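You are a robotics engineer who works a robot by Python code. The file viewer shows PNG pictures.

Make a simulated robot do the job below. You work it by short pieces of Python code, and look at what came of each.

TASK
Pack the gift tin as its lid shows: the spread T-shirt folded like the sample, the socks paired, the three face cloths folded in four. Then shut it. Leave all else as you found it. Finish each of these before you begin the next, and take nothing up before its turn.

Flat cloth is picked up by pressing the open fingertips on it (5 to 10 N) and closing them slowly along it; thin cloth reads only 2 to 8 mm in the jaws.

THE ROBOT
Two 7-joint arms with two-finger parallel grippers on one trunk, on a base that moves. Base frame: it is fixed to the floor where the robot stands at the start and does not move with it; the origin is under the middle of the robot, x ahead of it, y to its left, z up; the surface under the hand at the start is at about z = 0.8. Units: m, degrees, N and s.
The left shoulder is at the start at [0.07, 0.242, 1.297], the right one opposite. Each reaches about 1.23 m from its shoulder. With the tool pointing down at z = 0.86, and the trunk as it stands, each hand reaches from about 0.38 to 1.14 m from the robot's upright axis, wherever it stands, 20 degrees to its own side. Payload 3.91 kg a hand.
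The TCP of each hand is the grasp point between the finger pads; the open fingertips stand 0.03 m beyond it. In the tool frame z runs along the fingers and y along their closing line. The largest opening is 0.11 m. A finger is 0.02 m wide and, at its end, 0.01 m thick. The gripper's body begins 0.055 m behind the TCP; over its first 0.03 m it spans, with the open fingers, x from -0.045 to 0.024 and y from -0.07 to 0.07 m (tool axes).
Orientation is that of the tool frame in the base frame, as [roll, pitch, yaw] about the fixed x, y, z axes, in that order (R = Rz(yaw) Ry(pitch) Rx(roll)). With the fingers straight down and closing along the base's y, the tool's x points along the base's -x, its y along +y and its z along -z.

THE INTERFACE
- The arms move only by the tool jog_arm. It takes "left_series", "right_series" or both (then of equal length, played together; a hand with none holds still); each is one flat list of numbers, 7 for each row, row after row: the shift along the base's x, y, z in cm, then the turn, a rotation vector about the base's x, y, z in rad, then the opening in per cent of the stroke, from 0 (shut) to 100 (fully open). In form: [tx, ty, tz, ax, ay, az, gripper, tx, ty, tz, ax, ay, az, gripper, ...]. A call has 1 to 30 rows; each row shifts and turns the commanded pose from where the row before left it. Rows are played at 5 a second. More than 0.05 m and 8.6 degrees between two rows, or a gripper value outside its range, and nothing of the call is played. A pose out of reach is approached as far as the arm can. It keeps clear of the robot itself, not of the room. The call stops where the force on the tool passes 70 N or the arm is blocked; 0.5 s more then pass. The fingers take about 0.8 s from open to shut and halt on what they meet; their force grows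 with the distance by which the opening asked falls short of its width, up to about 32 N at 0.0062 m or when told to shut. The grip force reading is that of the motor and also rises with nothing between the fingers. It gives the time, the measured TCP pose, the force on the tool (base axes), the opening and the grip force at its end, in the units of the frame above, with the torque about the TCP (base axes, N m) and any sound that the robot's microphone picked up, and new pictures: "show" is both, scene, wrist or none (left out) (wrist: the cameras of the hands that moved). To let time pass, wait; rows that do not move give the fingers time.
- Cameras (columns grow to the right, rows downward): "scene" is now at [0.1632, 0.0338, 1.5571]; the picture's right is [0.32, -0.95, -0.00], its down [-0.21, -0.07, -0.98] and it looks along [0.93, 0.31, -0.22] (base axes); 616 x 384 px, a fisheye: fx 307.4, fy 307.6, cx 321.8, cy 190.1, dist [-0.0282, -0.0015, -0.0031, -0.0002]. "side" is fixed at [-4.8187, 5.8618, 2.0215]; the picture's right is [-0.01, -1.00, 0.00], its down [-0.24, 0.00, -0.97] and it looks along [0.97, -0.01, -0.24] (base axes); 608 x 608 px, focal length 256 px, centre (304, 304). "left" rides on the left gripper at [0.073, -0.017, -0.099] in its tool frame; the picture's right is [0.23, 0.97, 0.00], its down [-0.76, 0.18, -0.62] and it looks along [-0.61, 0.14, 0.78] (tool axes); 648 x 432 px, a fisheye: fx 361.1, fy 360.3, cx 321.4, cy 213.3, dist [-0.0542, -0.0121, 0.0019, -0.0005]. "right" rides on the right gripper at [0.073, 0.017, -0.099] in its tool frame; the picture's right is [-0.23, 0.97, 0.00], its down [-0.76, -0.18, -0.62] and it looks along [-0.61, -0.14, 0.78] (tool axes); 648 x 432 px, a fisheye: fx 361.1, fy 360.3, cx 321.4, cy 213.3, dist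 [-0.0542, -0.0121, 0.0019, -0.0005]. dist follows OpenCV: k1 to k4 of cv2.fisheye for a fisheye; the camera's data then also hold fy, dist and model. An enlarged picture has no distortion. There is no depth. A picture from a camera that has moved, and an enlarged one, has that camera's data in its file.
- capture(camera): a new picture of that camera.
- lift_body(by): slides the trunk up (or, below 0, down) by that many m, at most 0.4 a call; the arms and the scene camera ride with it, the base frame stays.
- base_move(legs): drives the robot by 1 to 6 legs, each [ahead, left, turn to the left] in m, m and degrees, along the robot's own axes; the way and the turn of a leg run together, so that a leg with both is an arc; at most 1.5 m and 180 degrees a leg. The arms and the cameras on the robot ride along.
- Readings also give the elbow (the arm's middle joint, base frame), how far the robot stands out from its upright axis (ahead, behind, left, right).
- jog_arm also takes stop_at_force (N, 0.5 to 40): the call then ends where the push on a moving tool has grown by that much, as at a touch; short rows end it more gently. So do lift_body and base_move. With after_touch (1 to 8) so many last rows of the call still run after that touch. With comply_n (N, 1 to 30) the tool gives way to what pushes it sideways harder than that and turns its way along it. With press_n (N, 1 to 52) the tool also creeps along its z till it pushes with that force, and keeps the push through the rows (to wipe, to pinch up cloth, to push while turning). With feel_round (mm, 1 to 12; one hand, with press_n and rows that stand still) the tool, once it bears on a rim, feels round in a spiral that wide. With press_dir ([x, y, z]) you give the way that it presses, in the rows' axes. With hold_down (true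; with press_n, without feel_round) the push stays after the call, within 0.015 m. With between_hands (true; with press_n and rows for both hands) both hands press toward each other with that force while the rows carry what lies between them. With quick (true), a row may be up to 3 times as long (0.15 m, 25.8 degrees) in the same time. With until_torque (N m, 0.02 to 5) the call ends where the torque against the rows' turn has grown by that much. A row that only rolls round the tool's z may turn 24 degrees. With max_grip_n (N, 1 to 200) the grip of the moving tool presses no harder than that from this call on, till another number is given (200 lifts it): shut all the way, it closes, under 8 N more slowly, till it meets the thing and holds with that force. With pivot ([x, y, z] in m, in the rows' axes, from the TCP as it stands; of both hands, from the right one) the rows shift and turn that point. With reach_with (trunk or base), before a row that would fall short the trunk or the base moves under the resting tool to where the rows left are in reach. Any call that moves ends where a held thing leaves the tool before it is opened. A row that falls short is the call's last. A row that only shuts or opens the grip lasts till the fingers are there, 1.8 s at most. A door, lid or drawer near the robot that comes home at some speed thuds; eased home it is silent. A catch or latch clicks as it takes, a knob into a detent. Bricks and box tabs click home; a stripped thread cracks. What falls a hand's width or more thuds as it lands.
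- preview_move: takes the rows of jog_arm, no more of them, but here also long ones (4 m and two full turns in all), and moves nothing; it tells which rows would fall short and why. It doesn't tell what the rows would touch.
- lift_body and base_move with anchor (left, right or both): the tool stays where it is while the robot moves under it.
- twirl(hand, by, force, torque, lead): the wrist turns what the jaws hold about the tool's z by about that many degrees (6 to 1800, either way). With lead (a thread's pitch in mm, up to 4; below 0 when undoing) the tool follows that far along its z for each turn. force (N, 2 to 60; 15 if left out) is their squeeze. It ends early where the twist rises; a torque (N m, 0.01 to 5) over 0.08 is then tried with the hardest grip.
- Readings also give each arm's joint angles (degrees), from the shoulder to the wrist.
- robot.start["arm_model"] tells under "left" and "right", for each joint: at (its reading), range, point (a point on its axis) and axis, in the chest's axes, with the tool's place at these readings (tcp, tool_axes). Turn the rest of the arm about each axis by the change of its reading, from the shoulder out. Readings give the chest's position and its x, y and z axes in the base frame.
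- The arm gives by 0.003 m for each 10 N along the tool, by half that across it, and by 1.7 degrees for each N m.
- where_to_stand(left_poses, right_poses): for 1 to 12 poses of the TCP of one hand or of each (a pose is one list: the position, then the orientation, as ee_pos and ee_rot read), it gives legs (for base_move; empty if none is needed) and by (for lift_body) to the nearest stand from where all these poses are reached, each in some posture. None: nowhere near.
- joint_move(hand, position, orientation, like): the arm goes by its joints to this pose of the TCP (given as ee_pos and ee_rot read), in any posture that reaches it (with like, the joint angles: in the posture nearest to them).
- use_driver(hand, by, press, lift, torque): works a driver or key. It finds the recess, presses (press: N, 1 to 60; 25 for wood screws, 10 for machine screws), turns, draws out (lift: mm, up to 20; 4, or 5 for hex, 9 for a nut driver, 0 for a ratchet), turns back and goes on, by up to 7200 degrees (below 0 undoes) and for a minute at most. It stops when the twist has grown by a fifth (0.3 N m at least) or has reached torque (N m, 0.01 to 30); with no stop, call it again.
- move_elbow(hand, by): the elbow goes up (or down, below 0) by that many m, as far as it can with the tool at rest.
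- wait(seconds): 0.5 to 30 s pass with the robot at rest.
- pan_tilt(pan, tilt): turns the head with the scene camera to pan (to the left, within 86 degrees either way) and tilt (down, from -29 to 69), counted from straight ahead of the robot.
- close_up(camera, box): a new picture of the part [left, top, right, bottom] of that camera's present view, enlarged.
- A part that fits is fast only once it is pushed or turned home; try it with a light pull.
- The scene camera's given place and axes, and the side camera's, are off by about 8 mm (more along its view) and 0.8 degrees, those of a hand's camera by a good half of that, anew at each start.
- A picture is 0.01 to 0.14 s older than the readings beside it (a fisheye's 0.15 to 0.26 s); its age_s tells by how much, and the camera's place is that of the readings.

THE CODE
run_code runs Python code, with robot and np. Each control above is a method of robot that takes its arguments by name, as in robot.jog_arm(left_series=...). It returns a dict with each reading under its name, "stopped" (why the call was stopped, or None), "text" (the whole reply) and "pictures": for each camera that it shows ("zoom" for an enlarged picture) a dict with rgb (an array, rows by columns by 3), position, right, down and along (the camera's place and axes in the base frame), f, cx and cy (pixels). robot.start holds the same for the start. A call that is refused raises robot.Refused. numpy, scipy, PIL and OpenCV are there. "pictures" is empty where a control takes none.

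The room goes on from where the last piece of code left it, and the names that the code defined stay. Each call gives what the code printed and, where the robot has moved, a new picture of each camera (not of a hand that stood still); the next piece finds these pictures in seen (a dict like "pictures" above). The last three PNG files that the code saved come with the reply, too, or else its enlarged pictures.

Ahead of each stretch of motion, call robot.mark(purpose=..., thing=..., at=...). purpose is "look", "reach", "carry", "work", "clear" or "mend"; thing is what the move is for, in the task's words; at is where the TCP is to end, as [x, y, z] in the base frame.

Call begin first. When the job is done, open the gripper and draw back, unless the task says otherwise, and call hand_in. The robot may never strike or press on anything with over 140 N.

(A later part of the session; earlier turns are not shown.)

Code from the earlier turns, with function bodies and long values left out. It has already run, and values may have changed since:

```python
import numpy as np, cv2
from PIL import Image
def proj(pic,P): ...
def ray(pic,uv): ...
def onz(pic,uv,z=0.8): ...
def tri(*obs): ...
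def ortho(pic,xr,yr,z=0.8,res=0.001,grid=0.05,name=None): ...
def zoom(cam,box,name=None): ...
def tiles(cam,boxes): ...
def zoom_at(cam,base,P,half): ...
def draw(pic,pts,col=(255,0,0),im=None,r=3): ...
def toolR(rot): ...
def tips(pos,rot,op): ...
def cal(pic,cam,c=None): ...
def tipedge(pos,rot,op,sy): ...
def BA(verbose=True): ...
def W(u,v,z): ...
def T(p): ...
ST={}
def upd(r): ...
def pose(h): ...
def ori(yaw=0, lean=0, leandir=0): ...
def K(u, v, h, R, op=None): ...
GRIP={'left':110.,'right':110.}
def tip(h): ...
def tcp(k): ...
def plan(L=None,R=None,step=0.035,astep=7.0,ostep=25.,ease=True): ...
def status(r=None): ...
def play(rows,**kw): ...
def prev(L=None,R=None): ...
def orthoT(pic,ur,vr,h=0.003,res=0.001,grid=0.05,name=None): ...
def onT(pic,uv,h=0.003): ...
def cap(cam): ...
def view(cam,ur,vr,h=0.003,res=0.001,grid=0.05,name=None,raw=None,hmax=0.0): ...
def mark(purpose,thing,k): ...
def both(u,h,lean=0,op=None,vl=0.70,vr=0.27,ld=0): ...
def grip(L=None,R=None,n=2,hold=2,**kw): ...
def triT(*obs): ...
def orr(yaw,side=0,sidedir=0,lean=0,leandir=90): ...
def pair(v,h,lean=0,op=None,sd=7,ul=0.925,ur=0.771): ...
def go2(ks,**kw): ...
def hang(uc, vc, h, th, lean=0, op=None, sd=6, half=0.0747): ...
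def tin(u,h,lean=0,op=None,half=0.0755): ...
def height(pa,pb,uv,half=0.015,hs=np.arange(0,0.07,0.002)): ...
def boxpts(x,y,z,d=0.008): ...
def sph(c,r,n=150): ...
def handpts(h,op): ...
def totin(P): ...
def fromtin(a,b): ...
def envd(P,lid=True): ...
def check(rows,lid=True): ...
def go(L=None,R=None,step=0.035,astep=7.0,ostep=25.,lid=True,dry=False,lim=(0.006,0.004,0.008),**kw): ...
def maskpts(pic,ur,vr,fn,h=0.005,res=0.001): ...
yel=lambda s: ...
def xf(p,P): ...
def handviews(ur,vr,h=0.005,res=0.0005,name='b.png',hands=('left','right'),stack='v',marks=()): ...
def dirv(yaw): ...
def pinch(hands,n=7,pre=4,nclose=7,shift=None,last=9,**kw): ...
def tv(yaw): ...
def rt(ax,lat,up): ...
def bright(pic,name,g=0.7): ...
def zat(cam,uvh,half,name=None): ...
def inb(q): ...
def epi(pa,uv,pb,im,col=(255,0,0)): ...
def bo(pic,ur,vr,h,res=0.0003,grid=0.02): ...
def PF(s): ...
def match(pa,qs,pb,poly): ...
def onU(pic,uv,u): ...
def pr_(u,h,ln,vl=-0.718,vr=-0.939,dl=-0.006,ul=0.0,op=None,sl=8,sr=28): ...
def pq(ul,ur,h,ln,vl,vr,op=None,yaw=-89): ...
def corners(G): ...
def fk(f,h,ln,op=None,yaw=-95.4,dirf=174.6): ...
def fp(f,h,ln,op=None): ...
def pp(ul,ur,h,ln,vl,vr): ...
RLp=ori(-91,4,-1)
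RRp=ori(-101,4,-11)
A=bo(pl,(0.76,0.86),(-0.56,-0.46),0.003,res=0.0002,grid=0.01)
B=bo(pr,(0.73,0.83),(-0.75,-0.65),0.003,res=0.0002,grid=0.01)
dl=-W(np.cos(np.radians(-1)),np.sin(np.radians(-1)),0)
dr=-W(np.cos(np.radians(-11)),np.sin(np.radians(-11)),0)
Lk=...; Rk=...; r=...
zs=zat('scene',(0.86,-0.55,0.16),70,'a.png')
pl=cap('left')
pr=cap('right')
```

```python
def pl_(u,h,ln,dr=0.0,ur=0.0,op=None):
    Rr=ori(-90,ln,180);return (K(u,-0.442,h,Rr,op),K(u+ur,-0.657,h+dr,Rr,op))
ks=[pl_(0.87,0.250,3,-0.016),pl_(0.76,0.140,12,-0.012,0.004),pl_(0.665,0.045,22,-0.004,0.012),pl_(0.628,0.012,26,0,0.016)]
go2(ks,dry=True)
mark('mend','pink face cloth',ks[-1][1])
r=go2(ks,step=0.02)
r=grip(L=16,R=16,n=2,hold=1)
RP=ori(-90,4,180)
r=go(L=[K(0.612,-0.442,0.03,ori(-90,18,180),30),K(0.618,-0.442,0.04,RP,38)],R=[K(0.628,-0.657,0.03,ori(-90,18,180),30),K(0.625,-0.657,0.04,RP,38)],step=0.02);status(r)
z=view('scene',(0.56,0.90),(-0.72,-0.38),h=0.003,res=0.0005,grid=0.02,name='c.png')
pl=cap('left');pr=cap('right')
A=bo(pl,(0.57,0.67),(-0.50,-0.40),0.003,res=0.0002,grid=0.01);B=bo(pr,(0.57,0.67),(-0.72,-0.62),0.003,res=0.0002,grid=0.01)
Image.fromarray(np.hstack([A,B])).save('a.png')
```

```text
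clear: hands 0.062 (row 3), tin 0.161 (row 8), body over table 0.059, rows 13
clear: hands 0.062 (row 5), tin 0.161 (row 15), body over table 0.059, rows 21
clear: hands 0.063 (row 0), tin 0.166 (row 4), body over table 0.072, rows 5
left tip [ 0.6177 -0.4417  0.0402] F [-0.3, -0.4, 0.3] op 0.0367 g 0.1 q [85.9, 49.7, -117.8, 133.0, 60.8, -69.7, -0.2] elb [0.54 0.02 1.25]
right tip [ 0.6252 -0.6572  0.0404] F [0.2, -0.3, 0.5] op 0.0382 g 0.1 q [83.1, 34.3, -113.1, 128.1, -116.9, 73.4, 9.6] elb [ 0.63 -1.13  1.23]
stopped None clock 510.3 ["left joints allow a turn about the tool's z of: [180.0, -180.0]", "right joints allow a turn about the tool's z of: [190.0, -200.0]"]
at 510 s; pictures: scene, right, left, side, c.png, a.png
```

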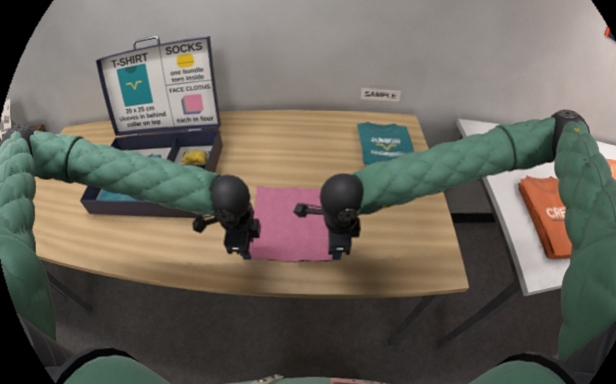

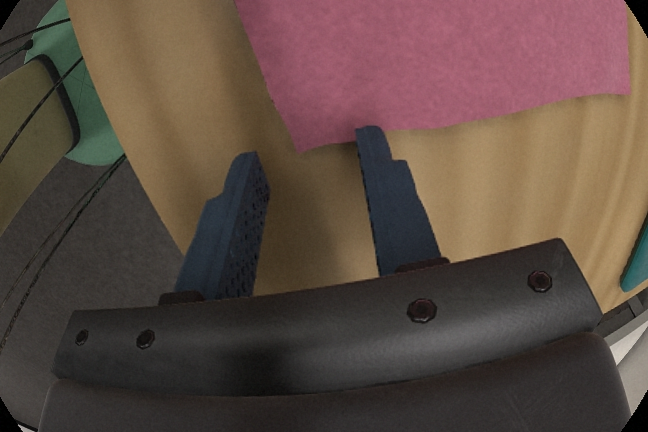

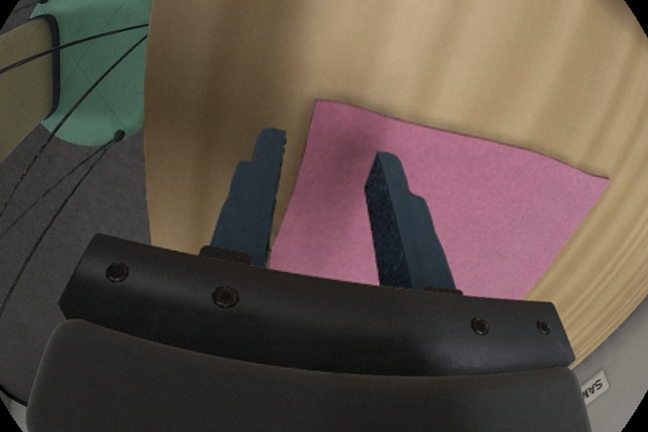

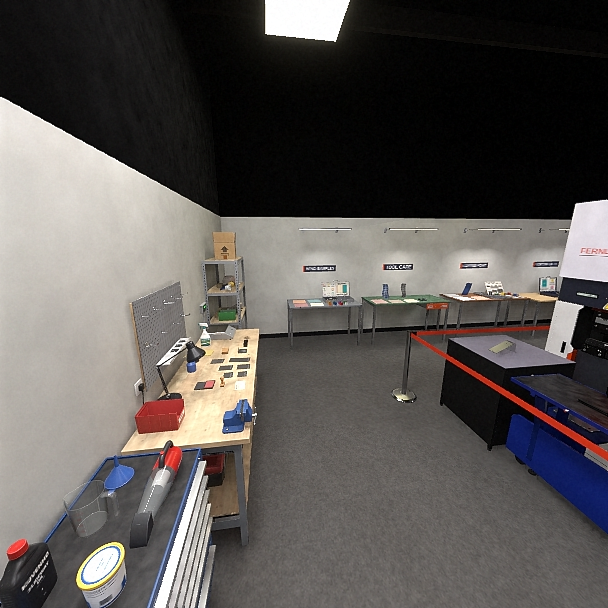

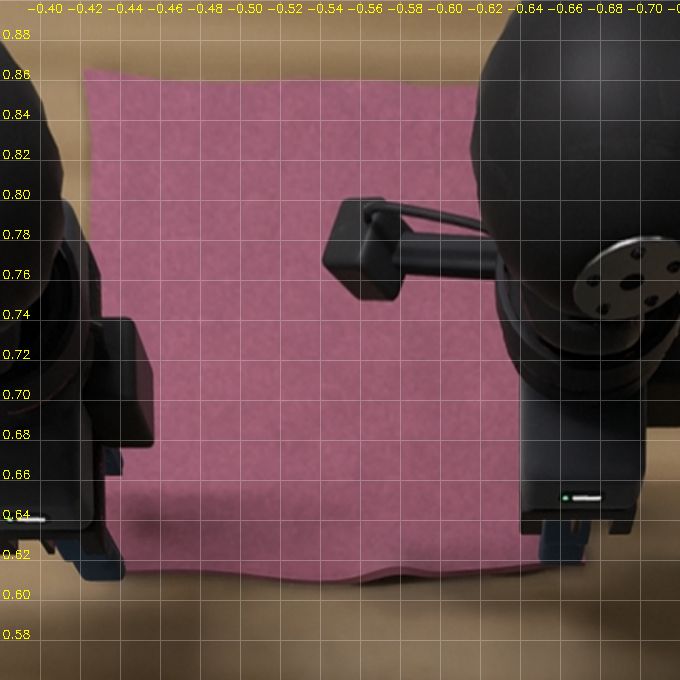

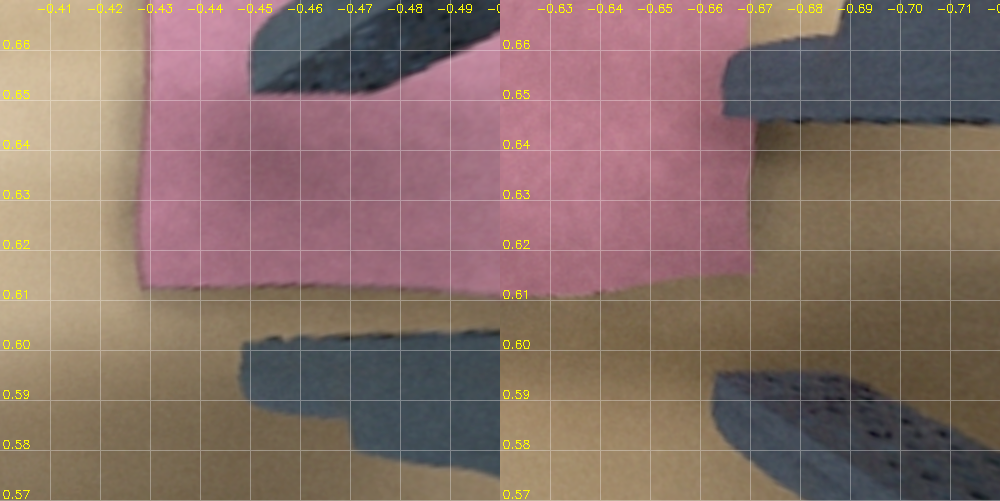

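```python
fl=onT(pl,(608,179),0.003)[0];fr=onT(pr,(629,94),0.003)[0];print(fl,fr)
GRIP['left']=36.7;GRIP['right']=38.2
r=go(L=[K(0.617,-0.4455,0.008,RP)],R=[K(0.617,-0.653,0.008,RP)],step=0.015)
d=W(1,0,0)
r=pinch(['left','right'],n=7,shift={'left':d*0.016,'right':d*0.017},max_grip_n=25,press_dir=[0,0,-1])
PL,PR=np.array([0.6125,-0.4455]),np.array([0.613,-0.653]);NL,NR=np.array([0.863,-0.440]),np.array([fr[0],fr[1]+0.019])
def fp(f,h,ln,op=None): return fk(f,h,ln,op,yaw=-90,dirf=0)
if min(ST['left_opening'],ST['right_opening'])>0.0015:
    ks=[fp(0.14,0.030,-8),fp(0.33,0.078,-8),fp(0.52,0.118,2)]
    mark('work','pink face cloth',fp(0.95,0.013,32)[1])
    r=go2(ks,step=0.017);status(r)
zs=zat('scene',(0.75,-0.545,0.06),62,'a.png')
handviews((0.68,0.90),(-0.71,-0.38),h=0.003,res=0.0006,name='b.png',stack='h')
zr=zat('right',tip('right')+[0,0.0,-0.02],110,'c.png')
```

```text
[ 0.85296011 -0.42054241  0.003     ] [ 0.85629913 -0.66926552  0.003     ]
clear: hands 0.056 (row 3), tin 0.161 (row 3), body over table 0.088, rows 4
left tip [ 0.6328 -0.4462  0.0007] F [-2.5, -0.4, 7.8] op 0.0029 g 31.9 q [82.6, 47.6, -117.9, 128.5, 59.1, -68.0, -1.3] elb [0.55 0.01 1.23]
right tip [ 0.6333 -0.653   0.0014] F [-1.9, -0.2, 7.1] op 0.0032 g 31.8 q [80.0, 33.3, -113.7, 124.4, -119.0, 71.8, 8.4] elb [ 0.63 -1.12  1.2 ]
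stopped None clock 514.2 ["left joints allow a turn about the tool's z of: [180.0, -190.0]", "right joints allow a turn about the tool's z of: [200.0, -200.0]"]
clear: hands 0.056 (row 0), tin 0.150 (row 0), body over table 0.087, rows 12
left tip [ 0.7433 -0.4424  0.1156] F [-0.1, -1.4, -0.4] op 0.0025 g 31.9 q [92.5, 46.9, -111.0, 119.1, 83.6, -72.6, -17.6] elb [0.56 0.   1.3 ]
right tip [ 0.7402 -0.6519  0.1157] F [-0.4, 1.3, 0.3] op 0.0029 g 32.4 q [88.8, 33.7, -106.1, 115.7, -97.0, 75.6, -6.9] elb [ 0.64 -1.13  1.28]
stopped None clock 517.1 ["left joints allow a turn about the tool's z of: [150.0, -190.0]", "right joints allow a turn about the tool's z of: [180.0, -160.0]"]
at 517 s; pictures: scene, right, left, side, a.png, b.png, c.png
```

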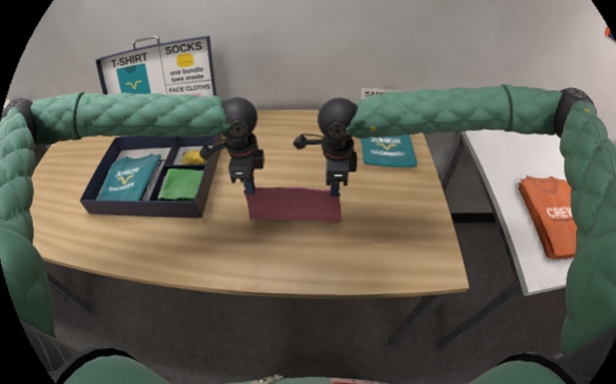

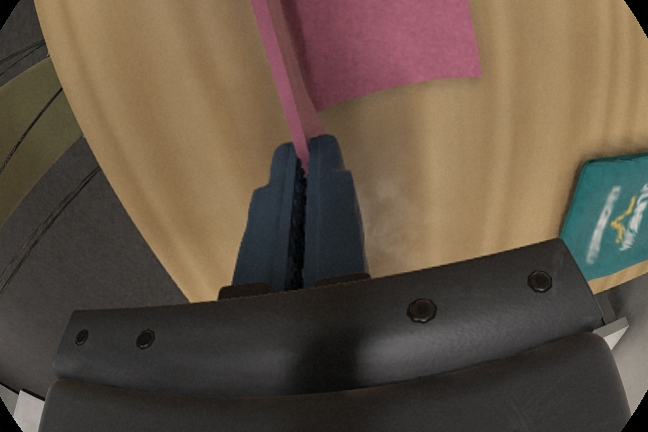

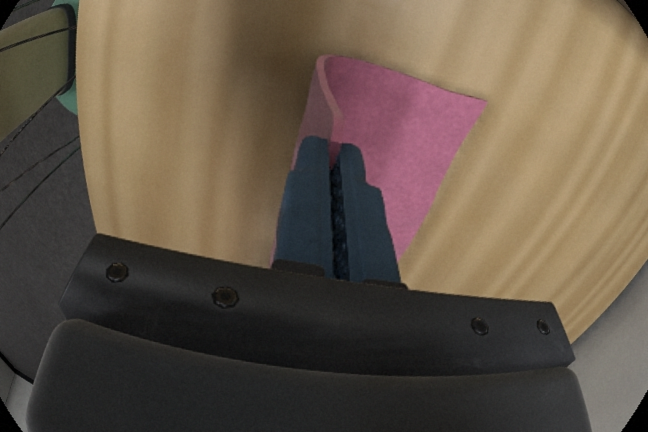

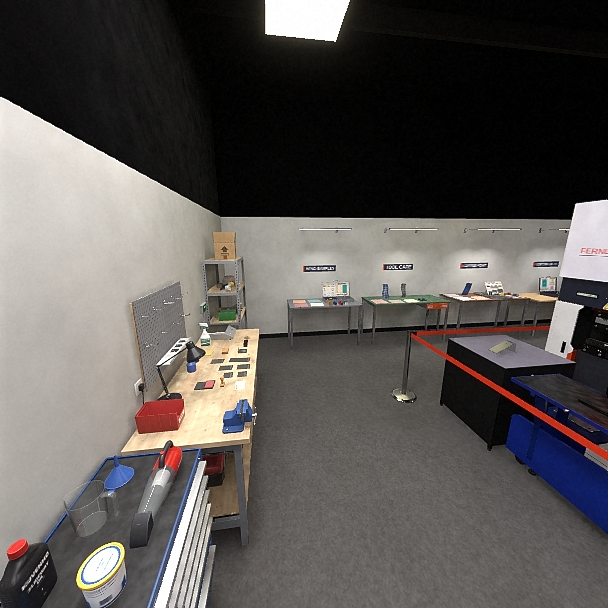

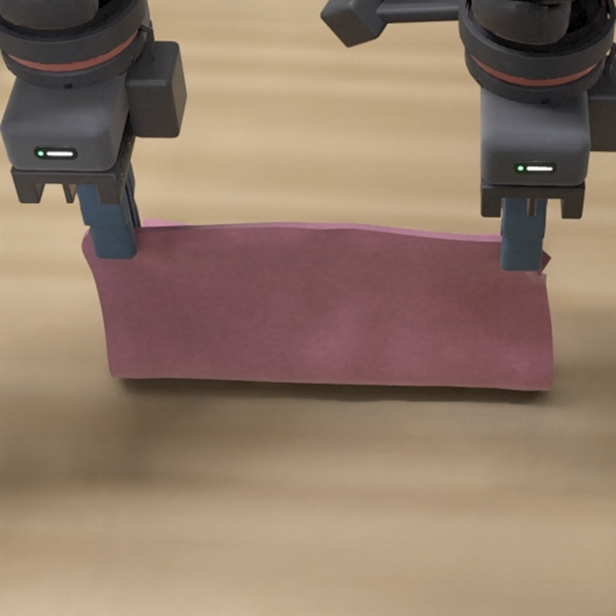

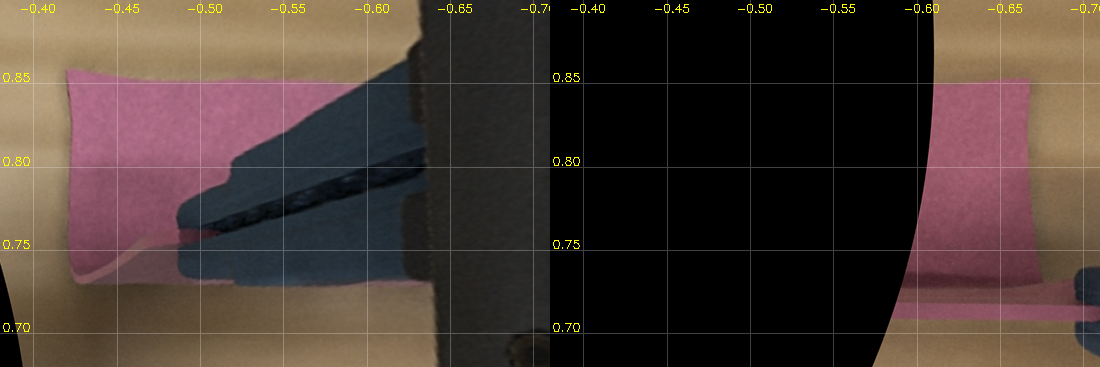

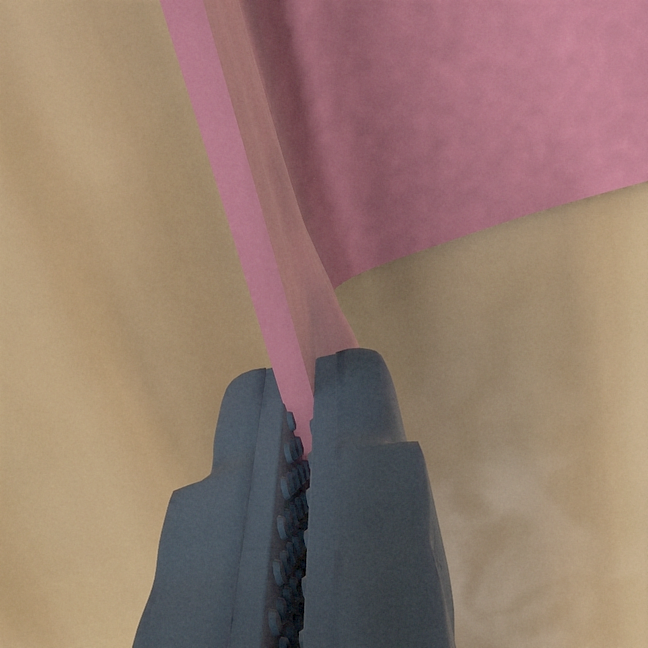

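```python
def pp(ul,ur,h,ln,vl,vr): 
    Rr=ori(-91,ln,-1);return (K(ul,vl,h,Rr),K(ur,vr,h,Rr))
ks=[pp(0.793,0.789,0.066,20,-0.4415,-0.649),pp(0.843,0.839,0.0135,32,-0.440,-0.647)]
r=go2(ks,step=0.016);status(r)
zs=zat('scene',(0.79,-0.545,0.01),62,'a.png')
zl=zat('left',(0.815,-0.43,0.01),150,'b.png')
zr=zat('right',(0.815,-0.65,0.01),150,'c.png')
```

```text
clear: hands 0.055 (row 8), tin 0.089 (row 10), body over table 0.050, rows 11
left tip [ 0.843  -0.44    0.0136] F [0.1, -0.3, -0.2] op 0.0025 g 32.0 q [82.4, 32.7, -109.8, 83.0, 109.7, -86.5, -44.8] elb [ 0.64 -0.11  1.22]
right tip [ 0.8389 -0.6473  0.0133] F [-0.6, -0.2, 0.3] op 0.0025 g 32.1 q [77.9, 23.1, -103.1, 79.6, -71.5, 87.7, -34.8] elb [ 0.67 -1.03  1.18]
stopped None clock 520.1 ["left joints allow a turn about the tool's z of: [120.0, -230.0]", "right joints allow a turn about the tool's z of: [220.0, -130.0]"]
at 520 s; pictures: scene, right, left, side, a.png, b.png, c.png
```

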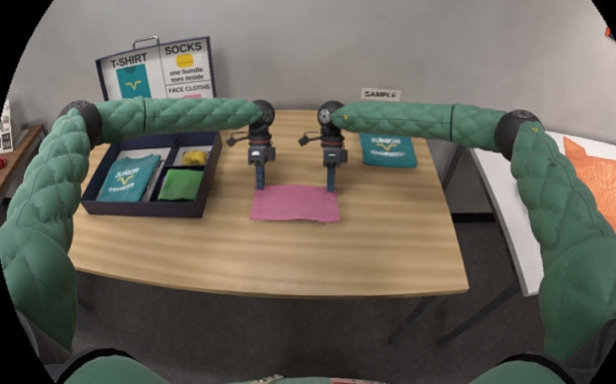

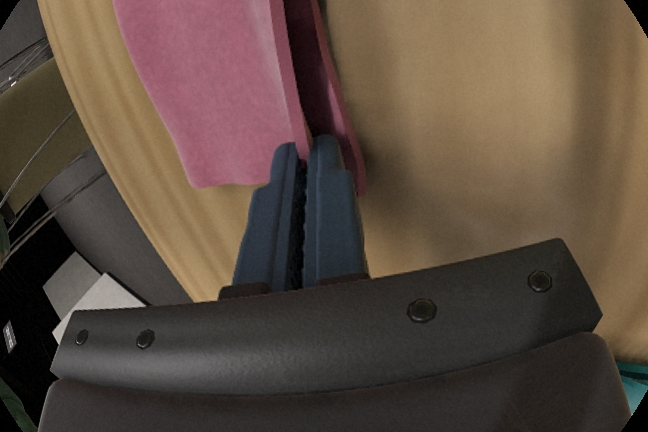

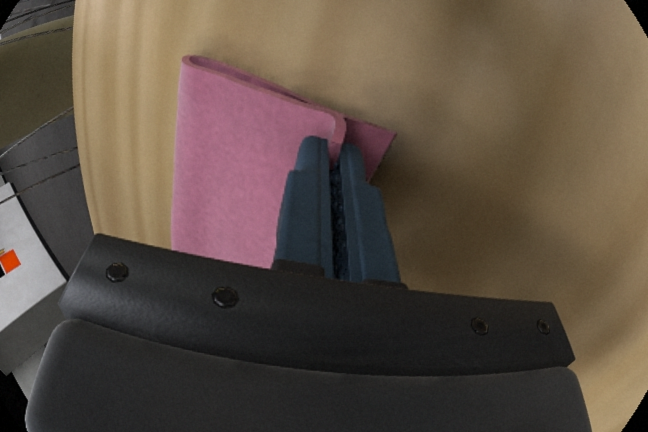

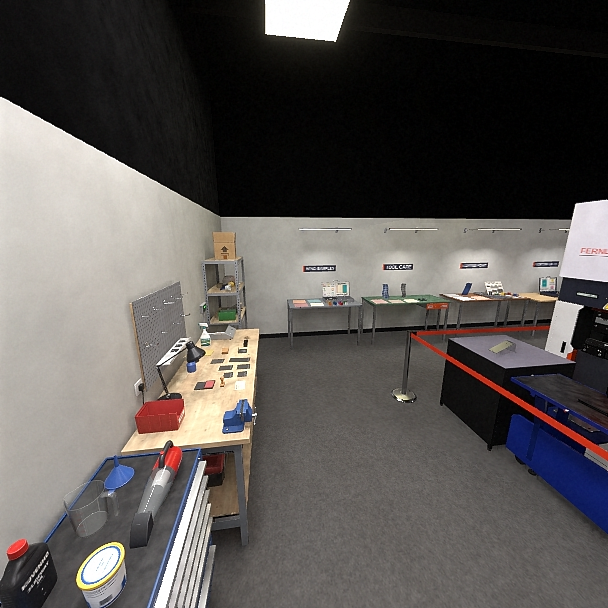

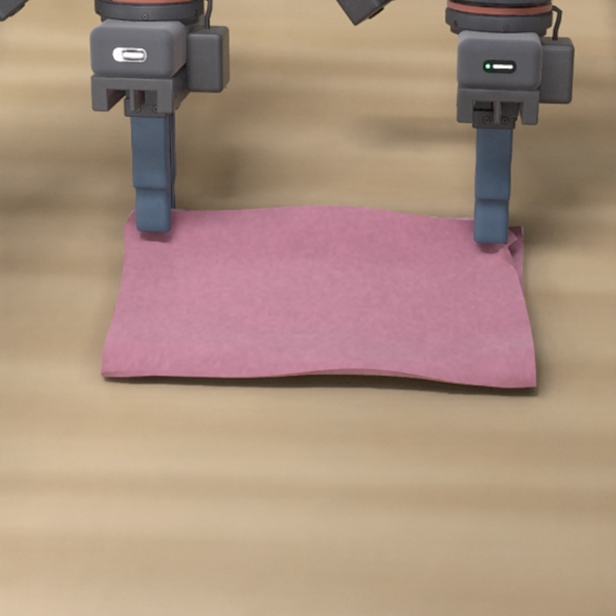

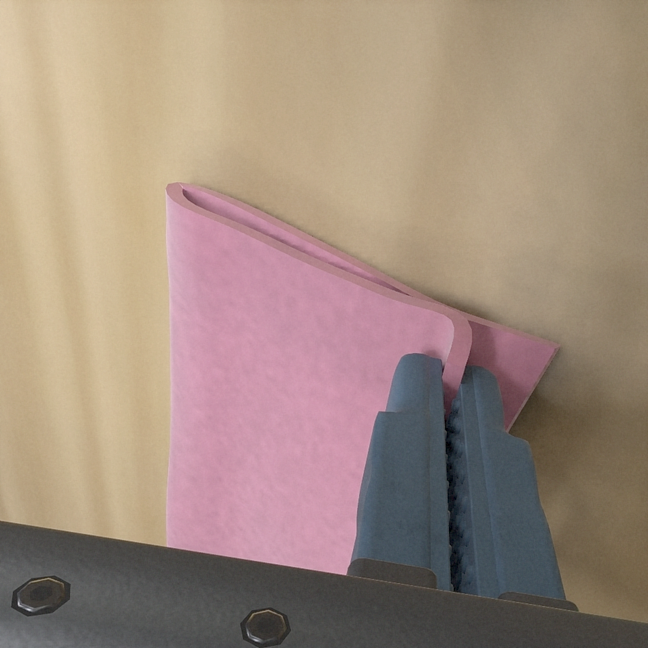

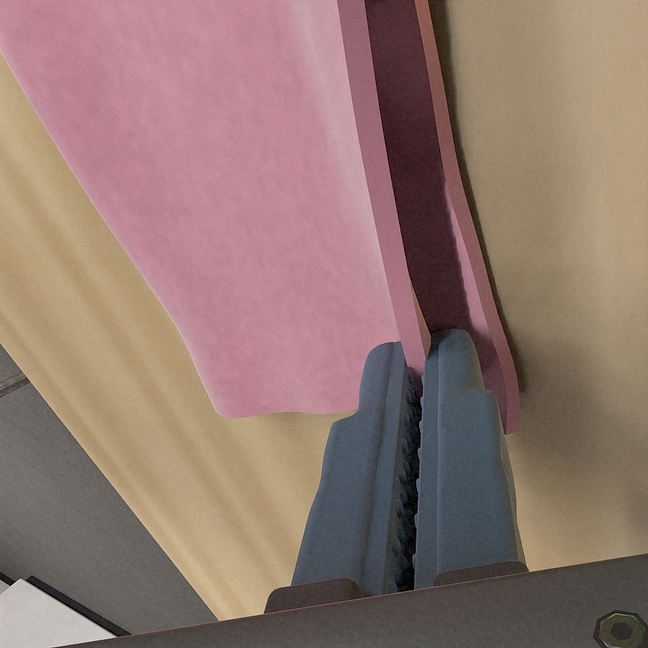

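```python
bl=onT(zl,(555,347),0.003)[0];br=onT(zr,(506,433),0.003)[0]
al=triT((zs,(102,372)),(zl,(167,190)));ar=triT((zs,(536,380)),(zr,(220,415)))
print(bl,br,al,ar)
ok=True
for b,a in((bl,al[0]),(br,ar[0])):
    lb=np.hypot(*(b[:2]-a[:2]));print('bottom',lb.round(3),'top',(0.247-0.008-lb).round(3));ok&=abs(0.239-2*lb)<0.013
if ok:
    mark('clear','pink face cloth',K(0.72,-0.86,0.14,ori(-90,5,270)))
    r=grip(L=14,R=14,n=2,hold=1)
    Lk=[K(0.865,-0.440,0.045,ori(-88,28,0),22),K(0.845,-0.475,0.085,ori(-46,12,0),46),K(0.795,-0.545,0.06,ori(-1,0,0),70)]
    Rk=[K(0.861,-0.650,0.045,ori(-91,28,0),22),K(0.81,-0.77,0.11,ori(-90,14,330),30),K(0.72,-0.86,0.14,ori(-90,5,270),38)]
    mark('reach','pink face cloth',K(0.795,-0.545,0.003,ori(-1,0,0)))
    r=go(L=Lk,R=Rk,step=0.03,astep=7.5);status(r)
    zs=view('scene',(0.69,0.90),(-0.71,-0.39),h=0.007,res=0.0005,grid=0.02,name='a.png',raw='c.png')
    A=bo(cap('left'),(0.69,0.90),(-0.71,-0.39),0.007,res=0.0005,grid=0.02);Image.fromarray(A).save('b.png')
```

```text
[ 0.86422623 -0.41888359  0.003     ] [ 0.84950044 -0.67043062  0.003     ] (array([ 0.7385, -0.4223,  0.0067]), array([0.0002, 0.0002])) (array([ 0.7354, -0.6734,  0.012 ]), array([0.001, 0.001]))
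bottom 0.126 top 0.113
bottom 0.114 top 0.125
clear: hands 0.057 (row 0), tin 0.100 (row 0), body over table 0.065, rows 15
left tip [ 0.7948 -0.5445  0.06  ] F [-0.6, -0.3, -0.2] op 0.0703 g 0.0 q [92.5, 32.2, -116.7, 108.5, 83.2, -65.0, 76.1] elb [ 0.65 -0.11  1.3 ]
right tip [ 0.7206 -0.8603  0.1408] F [0.0, -0.3, 0.2] op 0.0358 g 0.0 q [88.1, 60.2, -103.6, 124.4, -97.7, 72.9, -25.0] elb [ 0.47 -1.31  1.28]
stopped None clock 534.7 ["left joints allow a turn about the tool's z of: [240.0, -100.0]", "right joints allow a turn about the tool's z of: [200.0, -140.0]"]
at 535 s; pictures: scene, right, left, side, c.png, a.png, b.png
```

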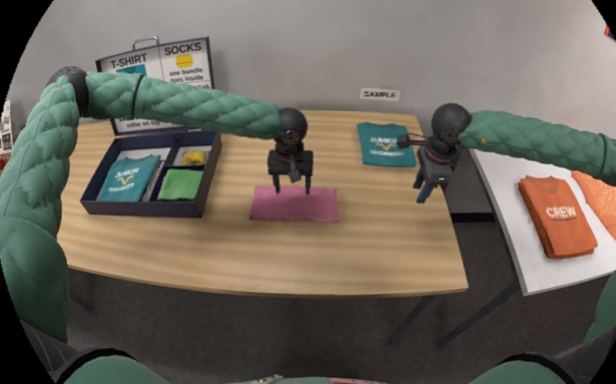

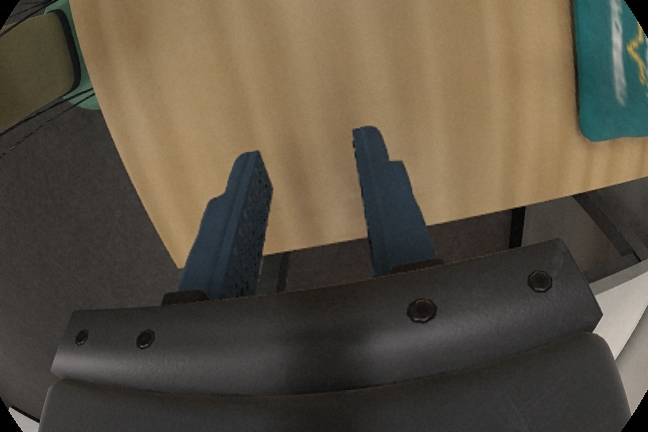

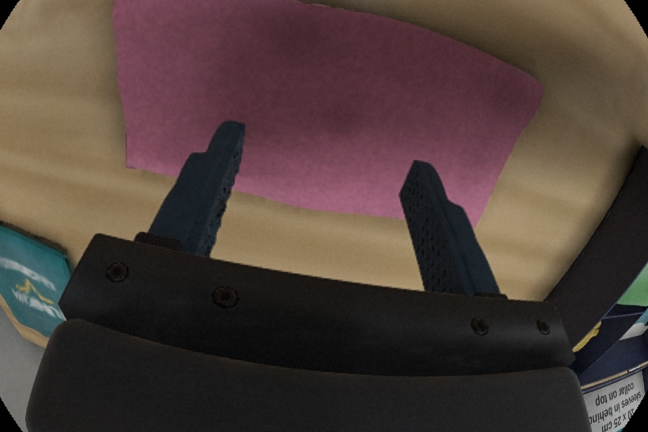

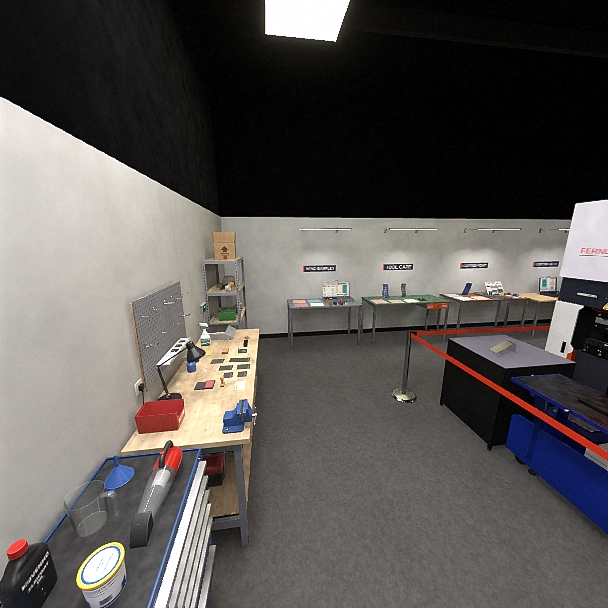

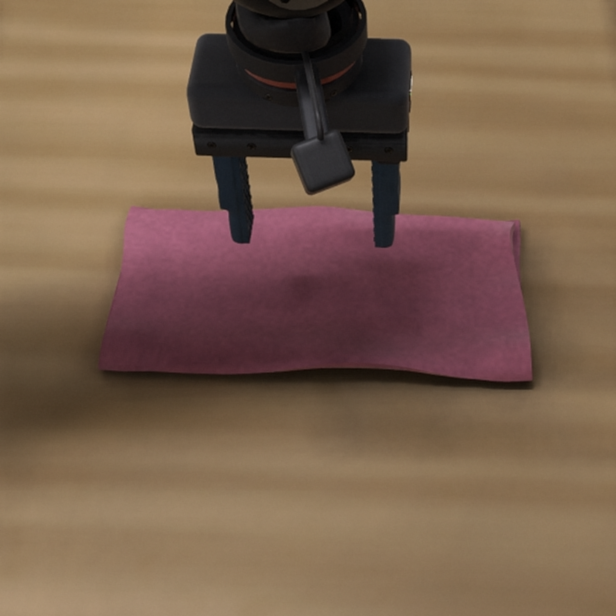

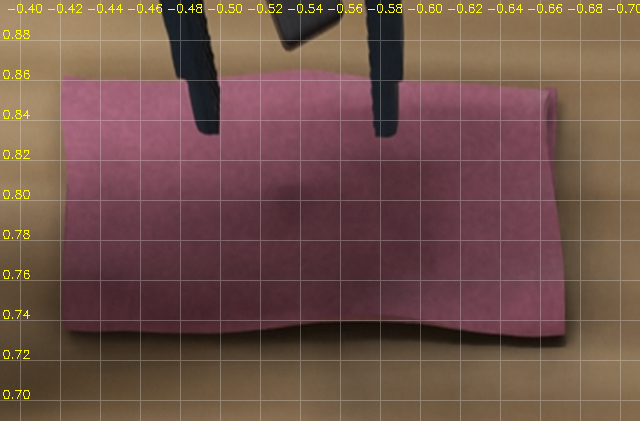

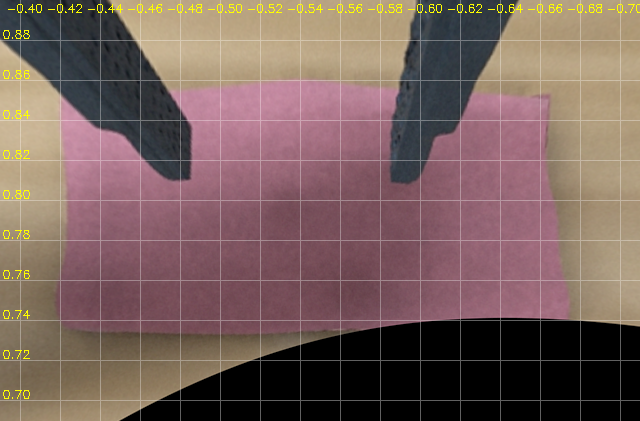

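```python
GRIP['left']=70.3
R0=ori(0.5,0,0)
r=go(L=[K(0.801,-0.5452,0.014,R0)],step=0.02)
r=pinch(['left'],n=10,pre=5,nclose=12,last=14,max_grip_n=25)
zs=view('scene',(0.69,0.90),(-0.71,-0.39),h=0.007,res=0.0005,grid=0.02,name='a.png',raw='c.png')
zl=zat('left',(0.79,-0.545,0.015),170,'b.png')
```

```text
clear: hands 0.180 (row 0), tin 0.207 (row 3), body over table 0.099, rows 4
left tip [ 0.8014 -0.546   0.0047] F [-1.5, 0.7, 10.9] op 0.012 g 17.9 q [88.4, 30.4, -117.7, 104.3, 80.5, -63.0, 76.7] elb [ 0.65 -0.13  1.27]
right tip [ 0.7205 -0.8601  0.1409] F [0.2, -0.1, 0.3] op 0.0358 g 0.1 q [88.5, 60.0, -104.2, 124.3, -97.6, 72.6, -25.0] elb [ 0.48 -1.31  1.28]
stopped None clock 539.9 ["left joints allow a turn about the tool's z of: [250.0, -100.0]"]
at 540 s; pictures: scene, left, side, c.png, a.png, b.png
```

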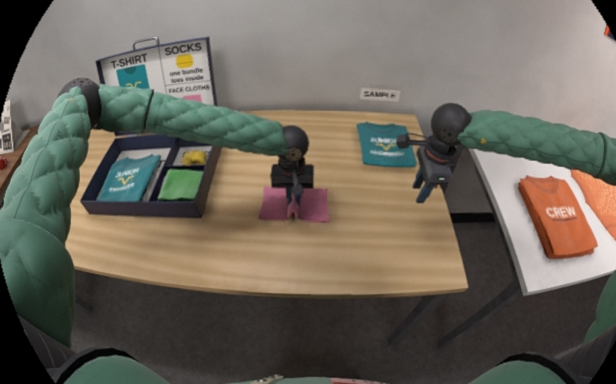

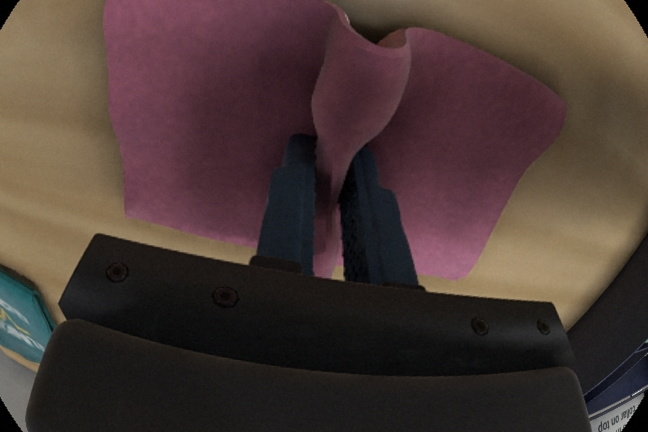

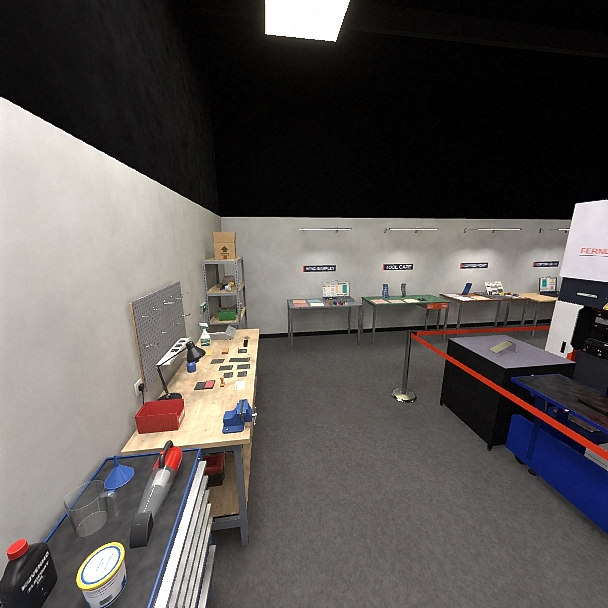

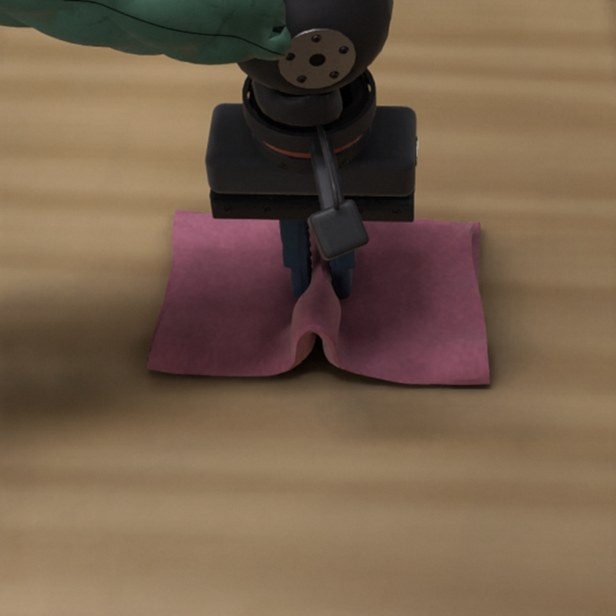

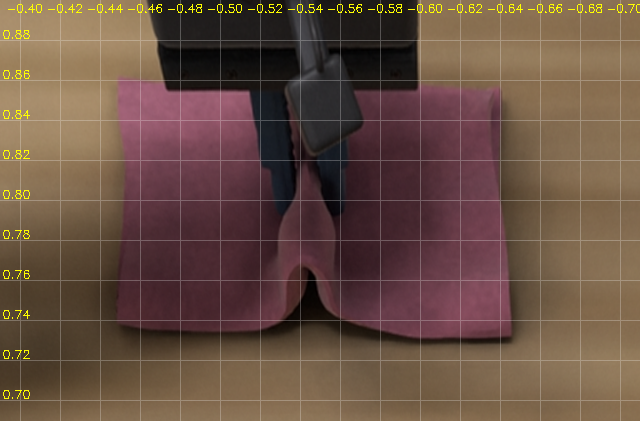

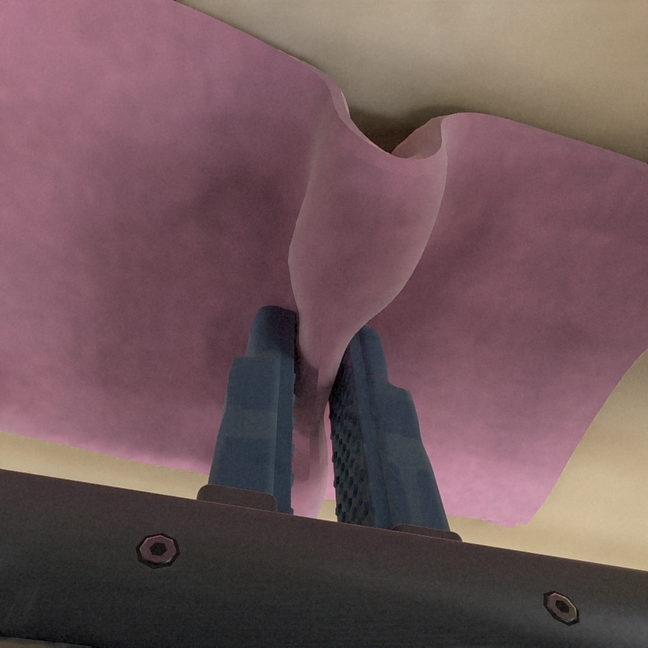

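```python
mark('carry','pink face cloth',K(0.823,-0.152,0.078,ori(1.8,18,92)))
Lk=[K(0.802,-0.543,0.06,R0),K(0.808,-0.52,0.145,ori(1,0,0)),K(0.818,-0.41,0.165,ori(1.8,2,92)),K(0.823,-0.31,0.145,ori(1.8,8,92)),K(0.823,-0.238,0.112,ori(1.8,16,92))]
r=go(L=Lk,step=np.array([0.015,0.025,0.03,0.028,0.018]));status(r)
zs=zat('scene',(0.82,-0.25,0.08),45,'b.png')
zl=zat('left',(0.82,-0.26,0.09),200,'c.png')
```

```text
clear: hands 0.172 (row 5), tin 0.045 (row 20), body over table 0.095, rows 21
left tip [ 0.8224 -0.2377  0.1082] F [-0.2, -0.2, 0.0] op 0.0095 g 23.1 q [93.7, 64.8, -113.4, 105.6, 99.2, -59.3, 37.3] elb [0.43 0.1  1.3 ]
right tip [ 0.7207 -0.8588  0.1412] F [-0.1, -0.7, 0.3] op 0.0358 g 0.1 q [88.3, 60.1, -104.0, 124.2, -97.6, 72.7, -25.2] elb [ 0.48 -1.31  1.28]
stopped None clock 545.2 ["left joints allow a turn about the tool's z of: [210.0, -130.0]"]
at 546 s; pictures: scene, left, side, b.png, c.png
```

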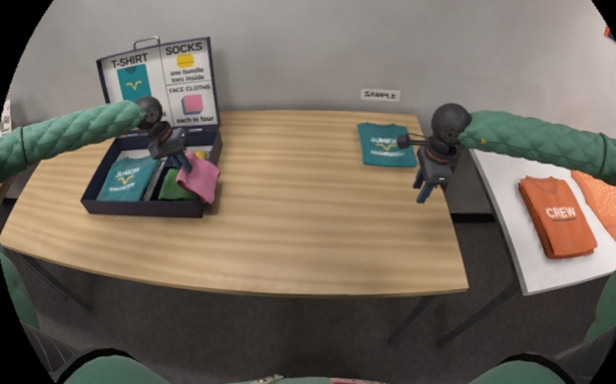

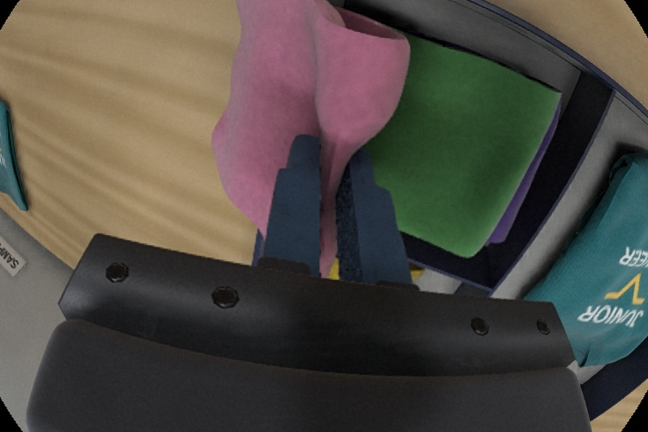

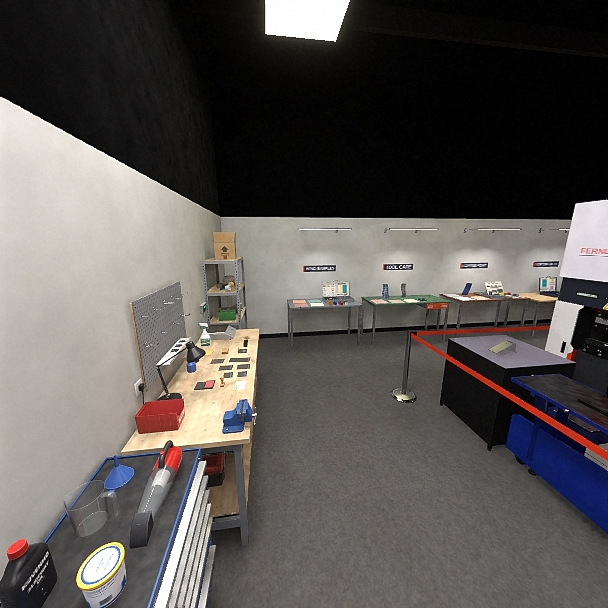

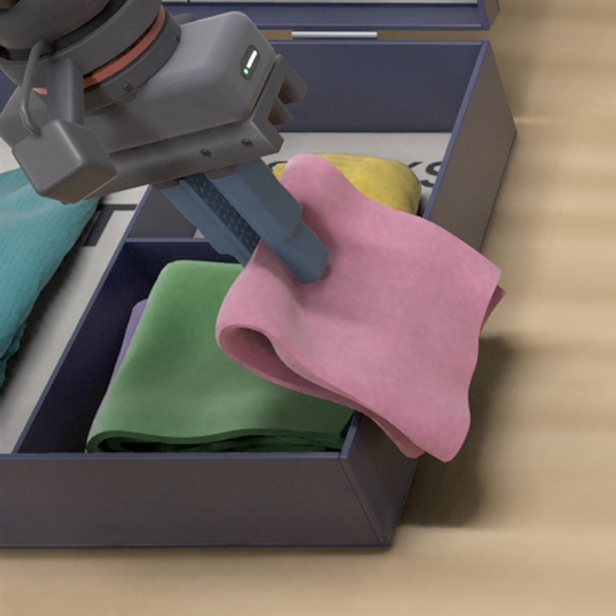

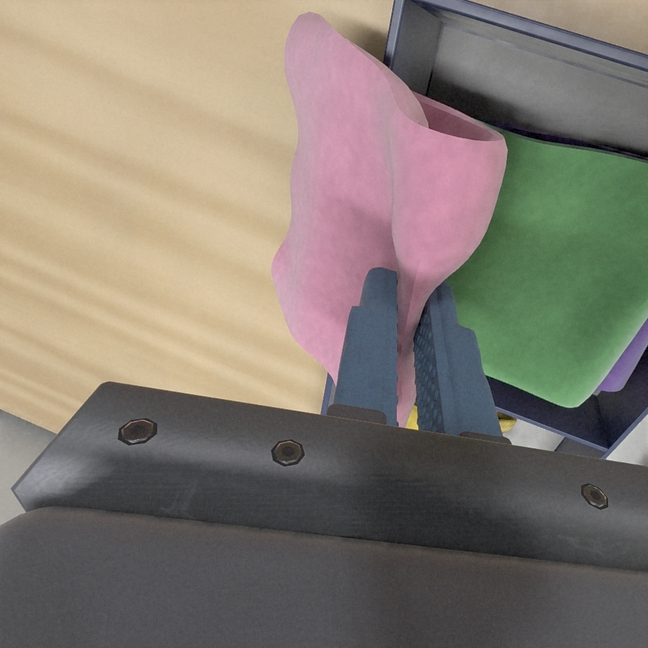

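```python
R1=ori(6,20,92)
Lk=[K(0.824,-0.198,0.106,R1),K(0.825,-0.170,0.097,R1),K(0.824,-0.152,0.078,R1)]
r=go(L=Lk,step=0.013);status(r)
zs=zat('scene',(0.82,-0.20,0.06),40,'a.png')
zl=zat('left',(0.82,-0.20,0.07),190,'b.png')
A=bo(cap('left'),(0.72,0.92),(-0.29,-0.08),0.078,res=0.0004,grid=0.02);Image.fromarray(A).save('c.png')
```

```text
clear: hands 0.503 (row 0), tin 0.045 (row 0), body over table 0.134, rows 9
left tip [ 0.8244 -0.1518  0.0776] F [0.0, -0.3, 0.2] op 0.0093 g 23.1 q [90.3, 69.1, -112.7, 98.7, 106.5, -58.1, 26.8] elb [0.39 0.12 1.28]
right tip [ 0.7206 -0.8584  0.1411] F [-0.1, -0.3, 0.3] op 0.0358 g 0.3 q [88.4, 60.1, -104.0, 124.2, -97.6, 72.7, -25.2] elb [ 0.48 -1.31  1.28]
stopped None clock 547.8 ["left joints allow a turn about the tool's z of: [200.0, -150.0]"]
at 548 s; pictures: scene, left, side, a.png, b.png, c.png
```

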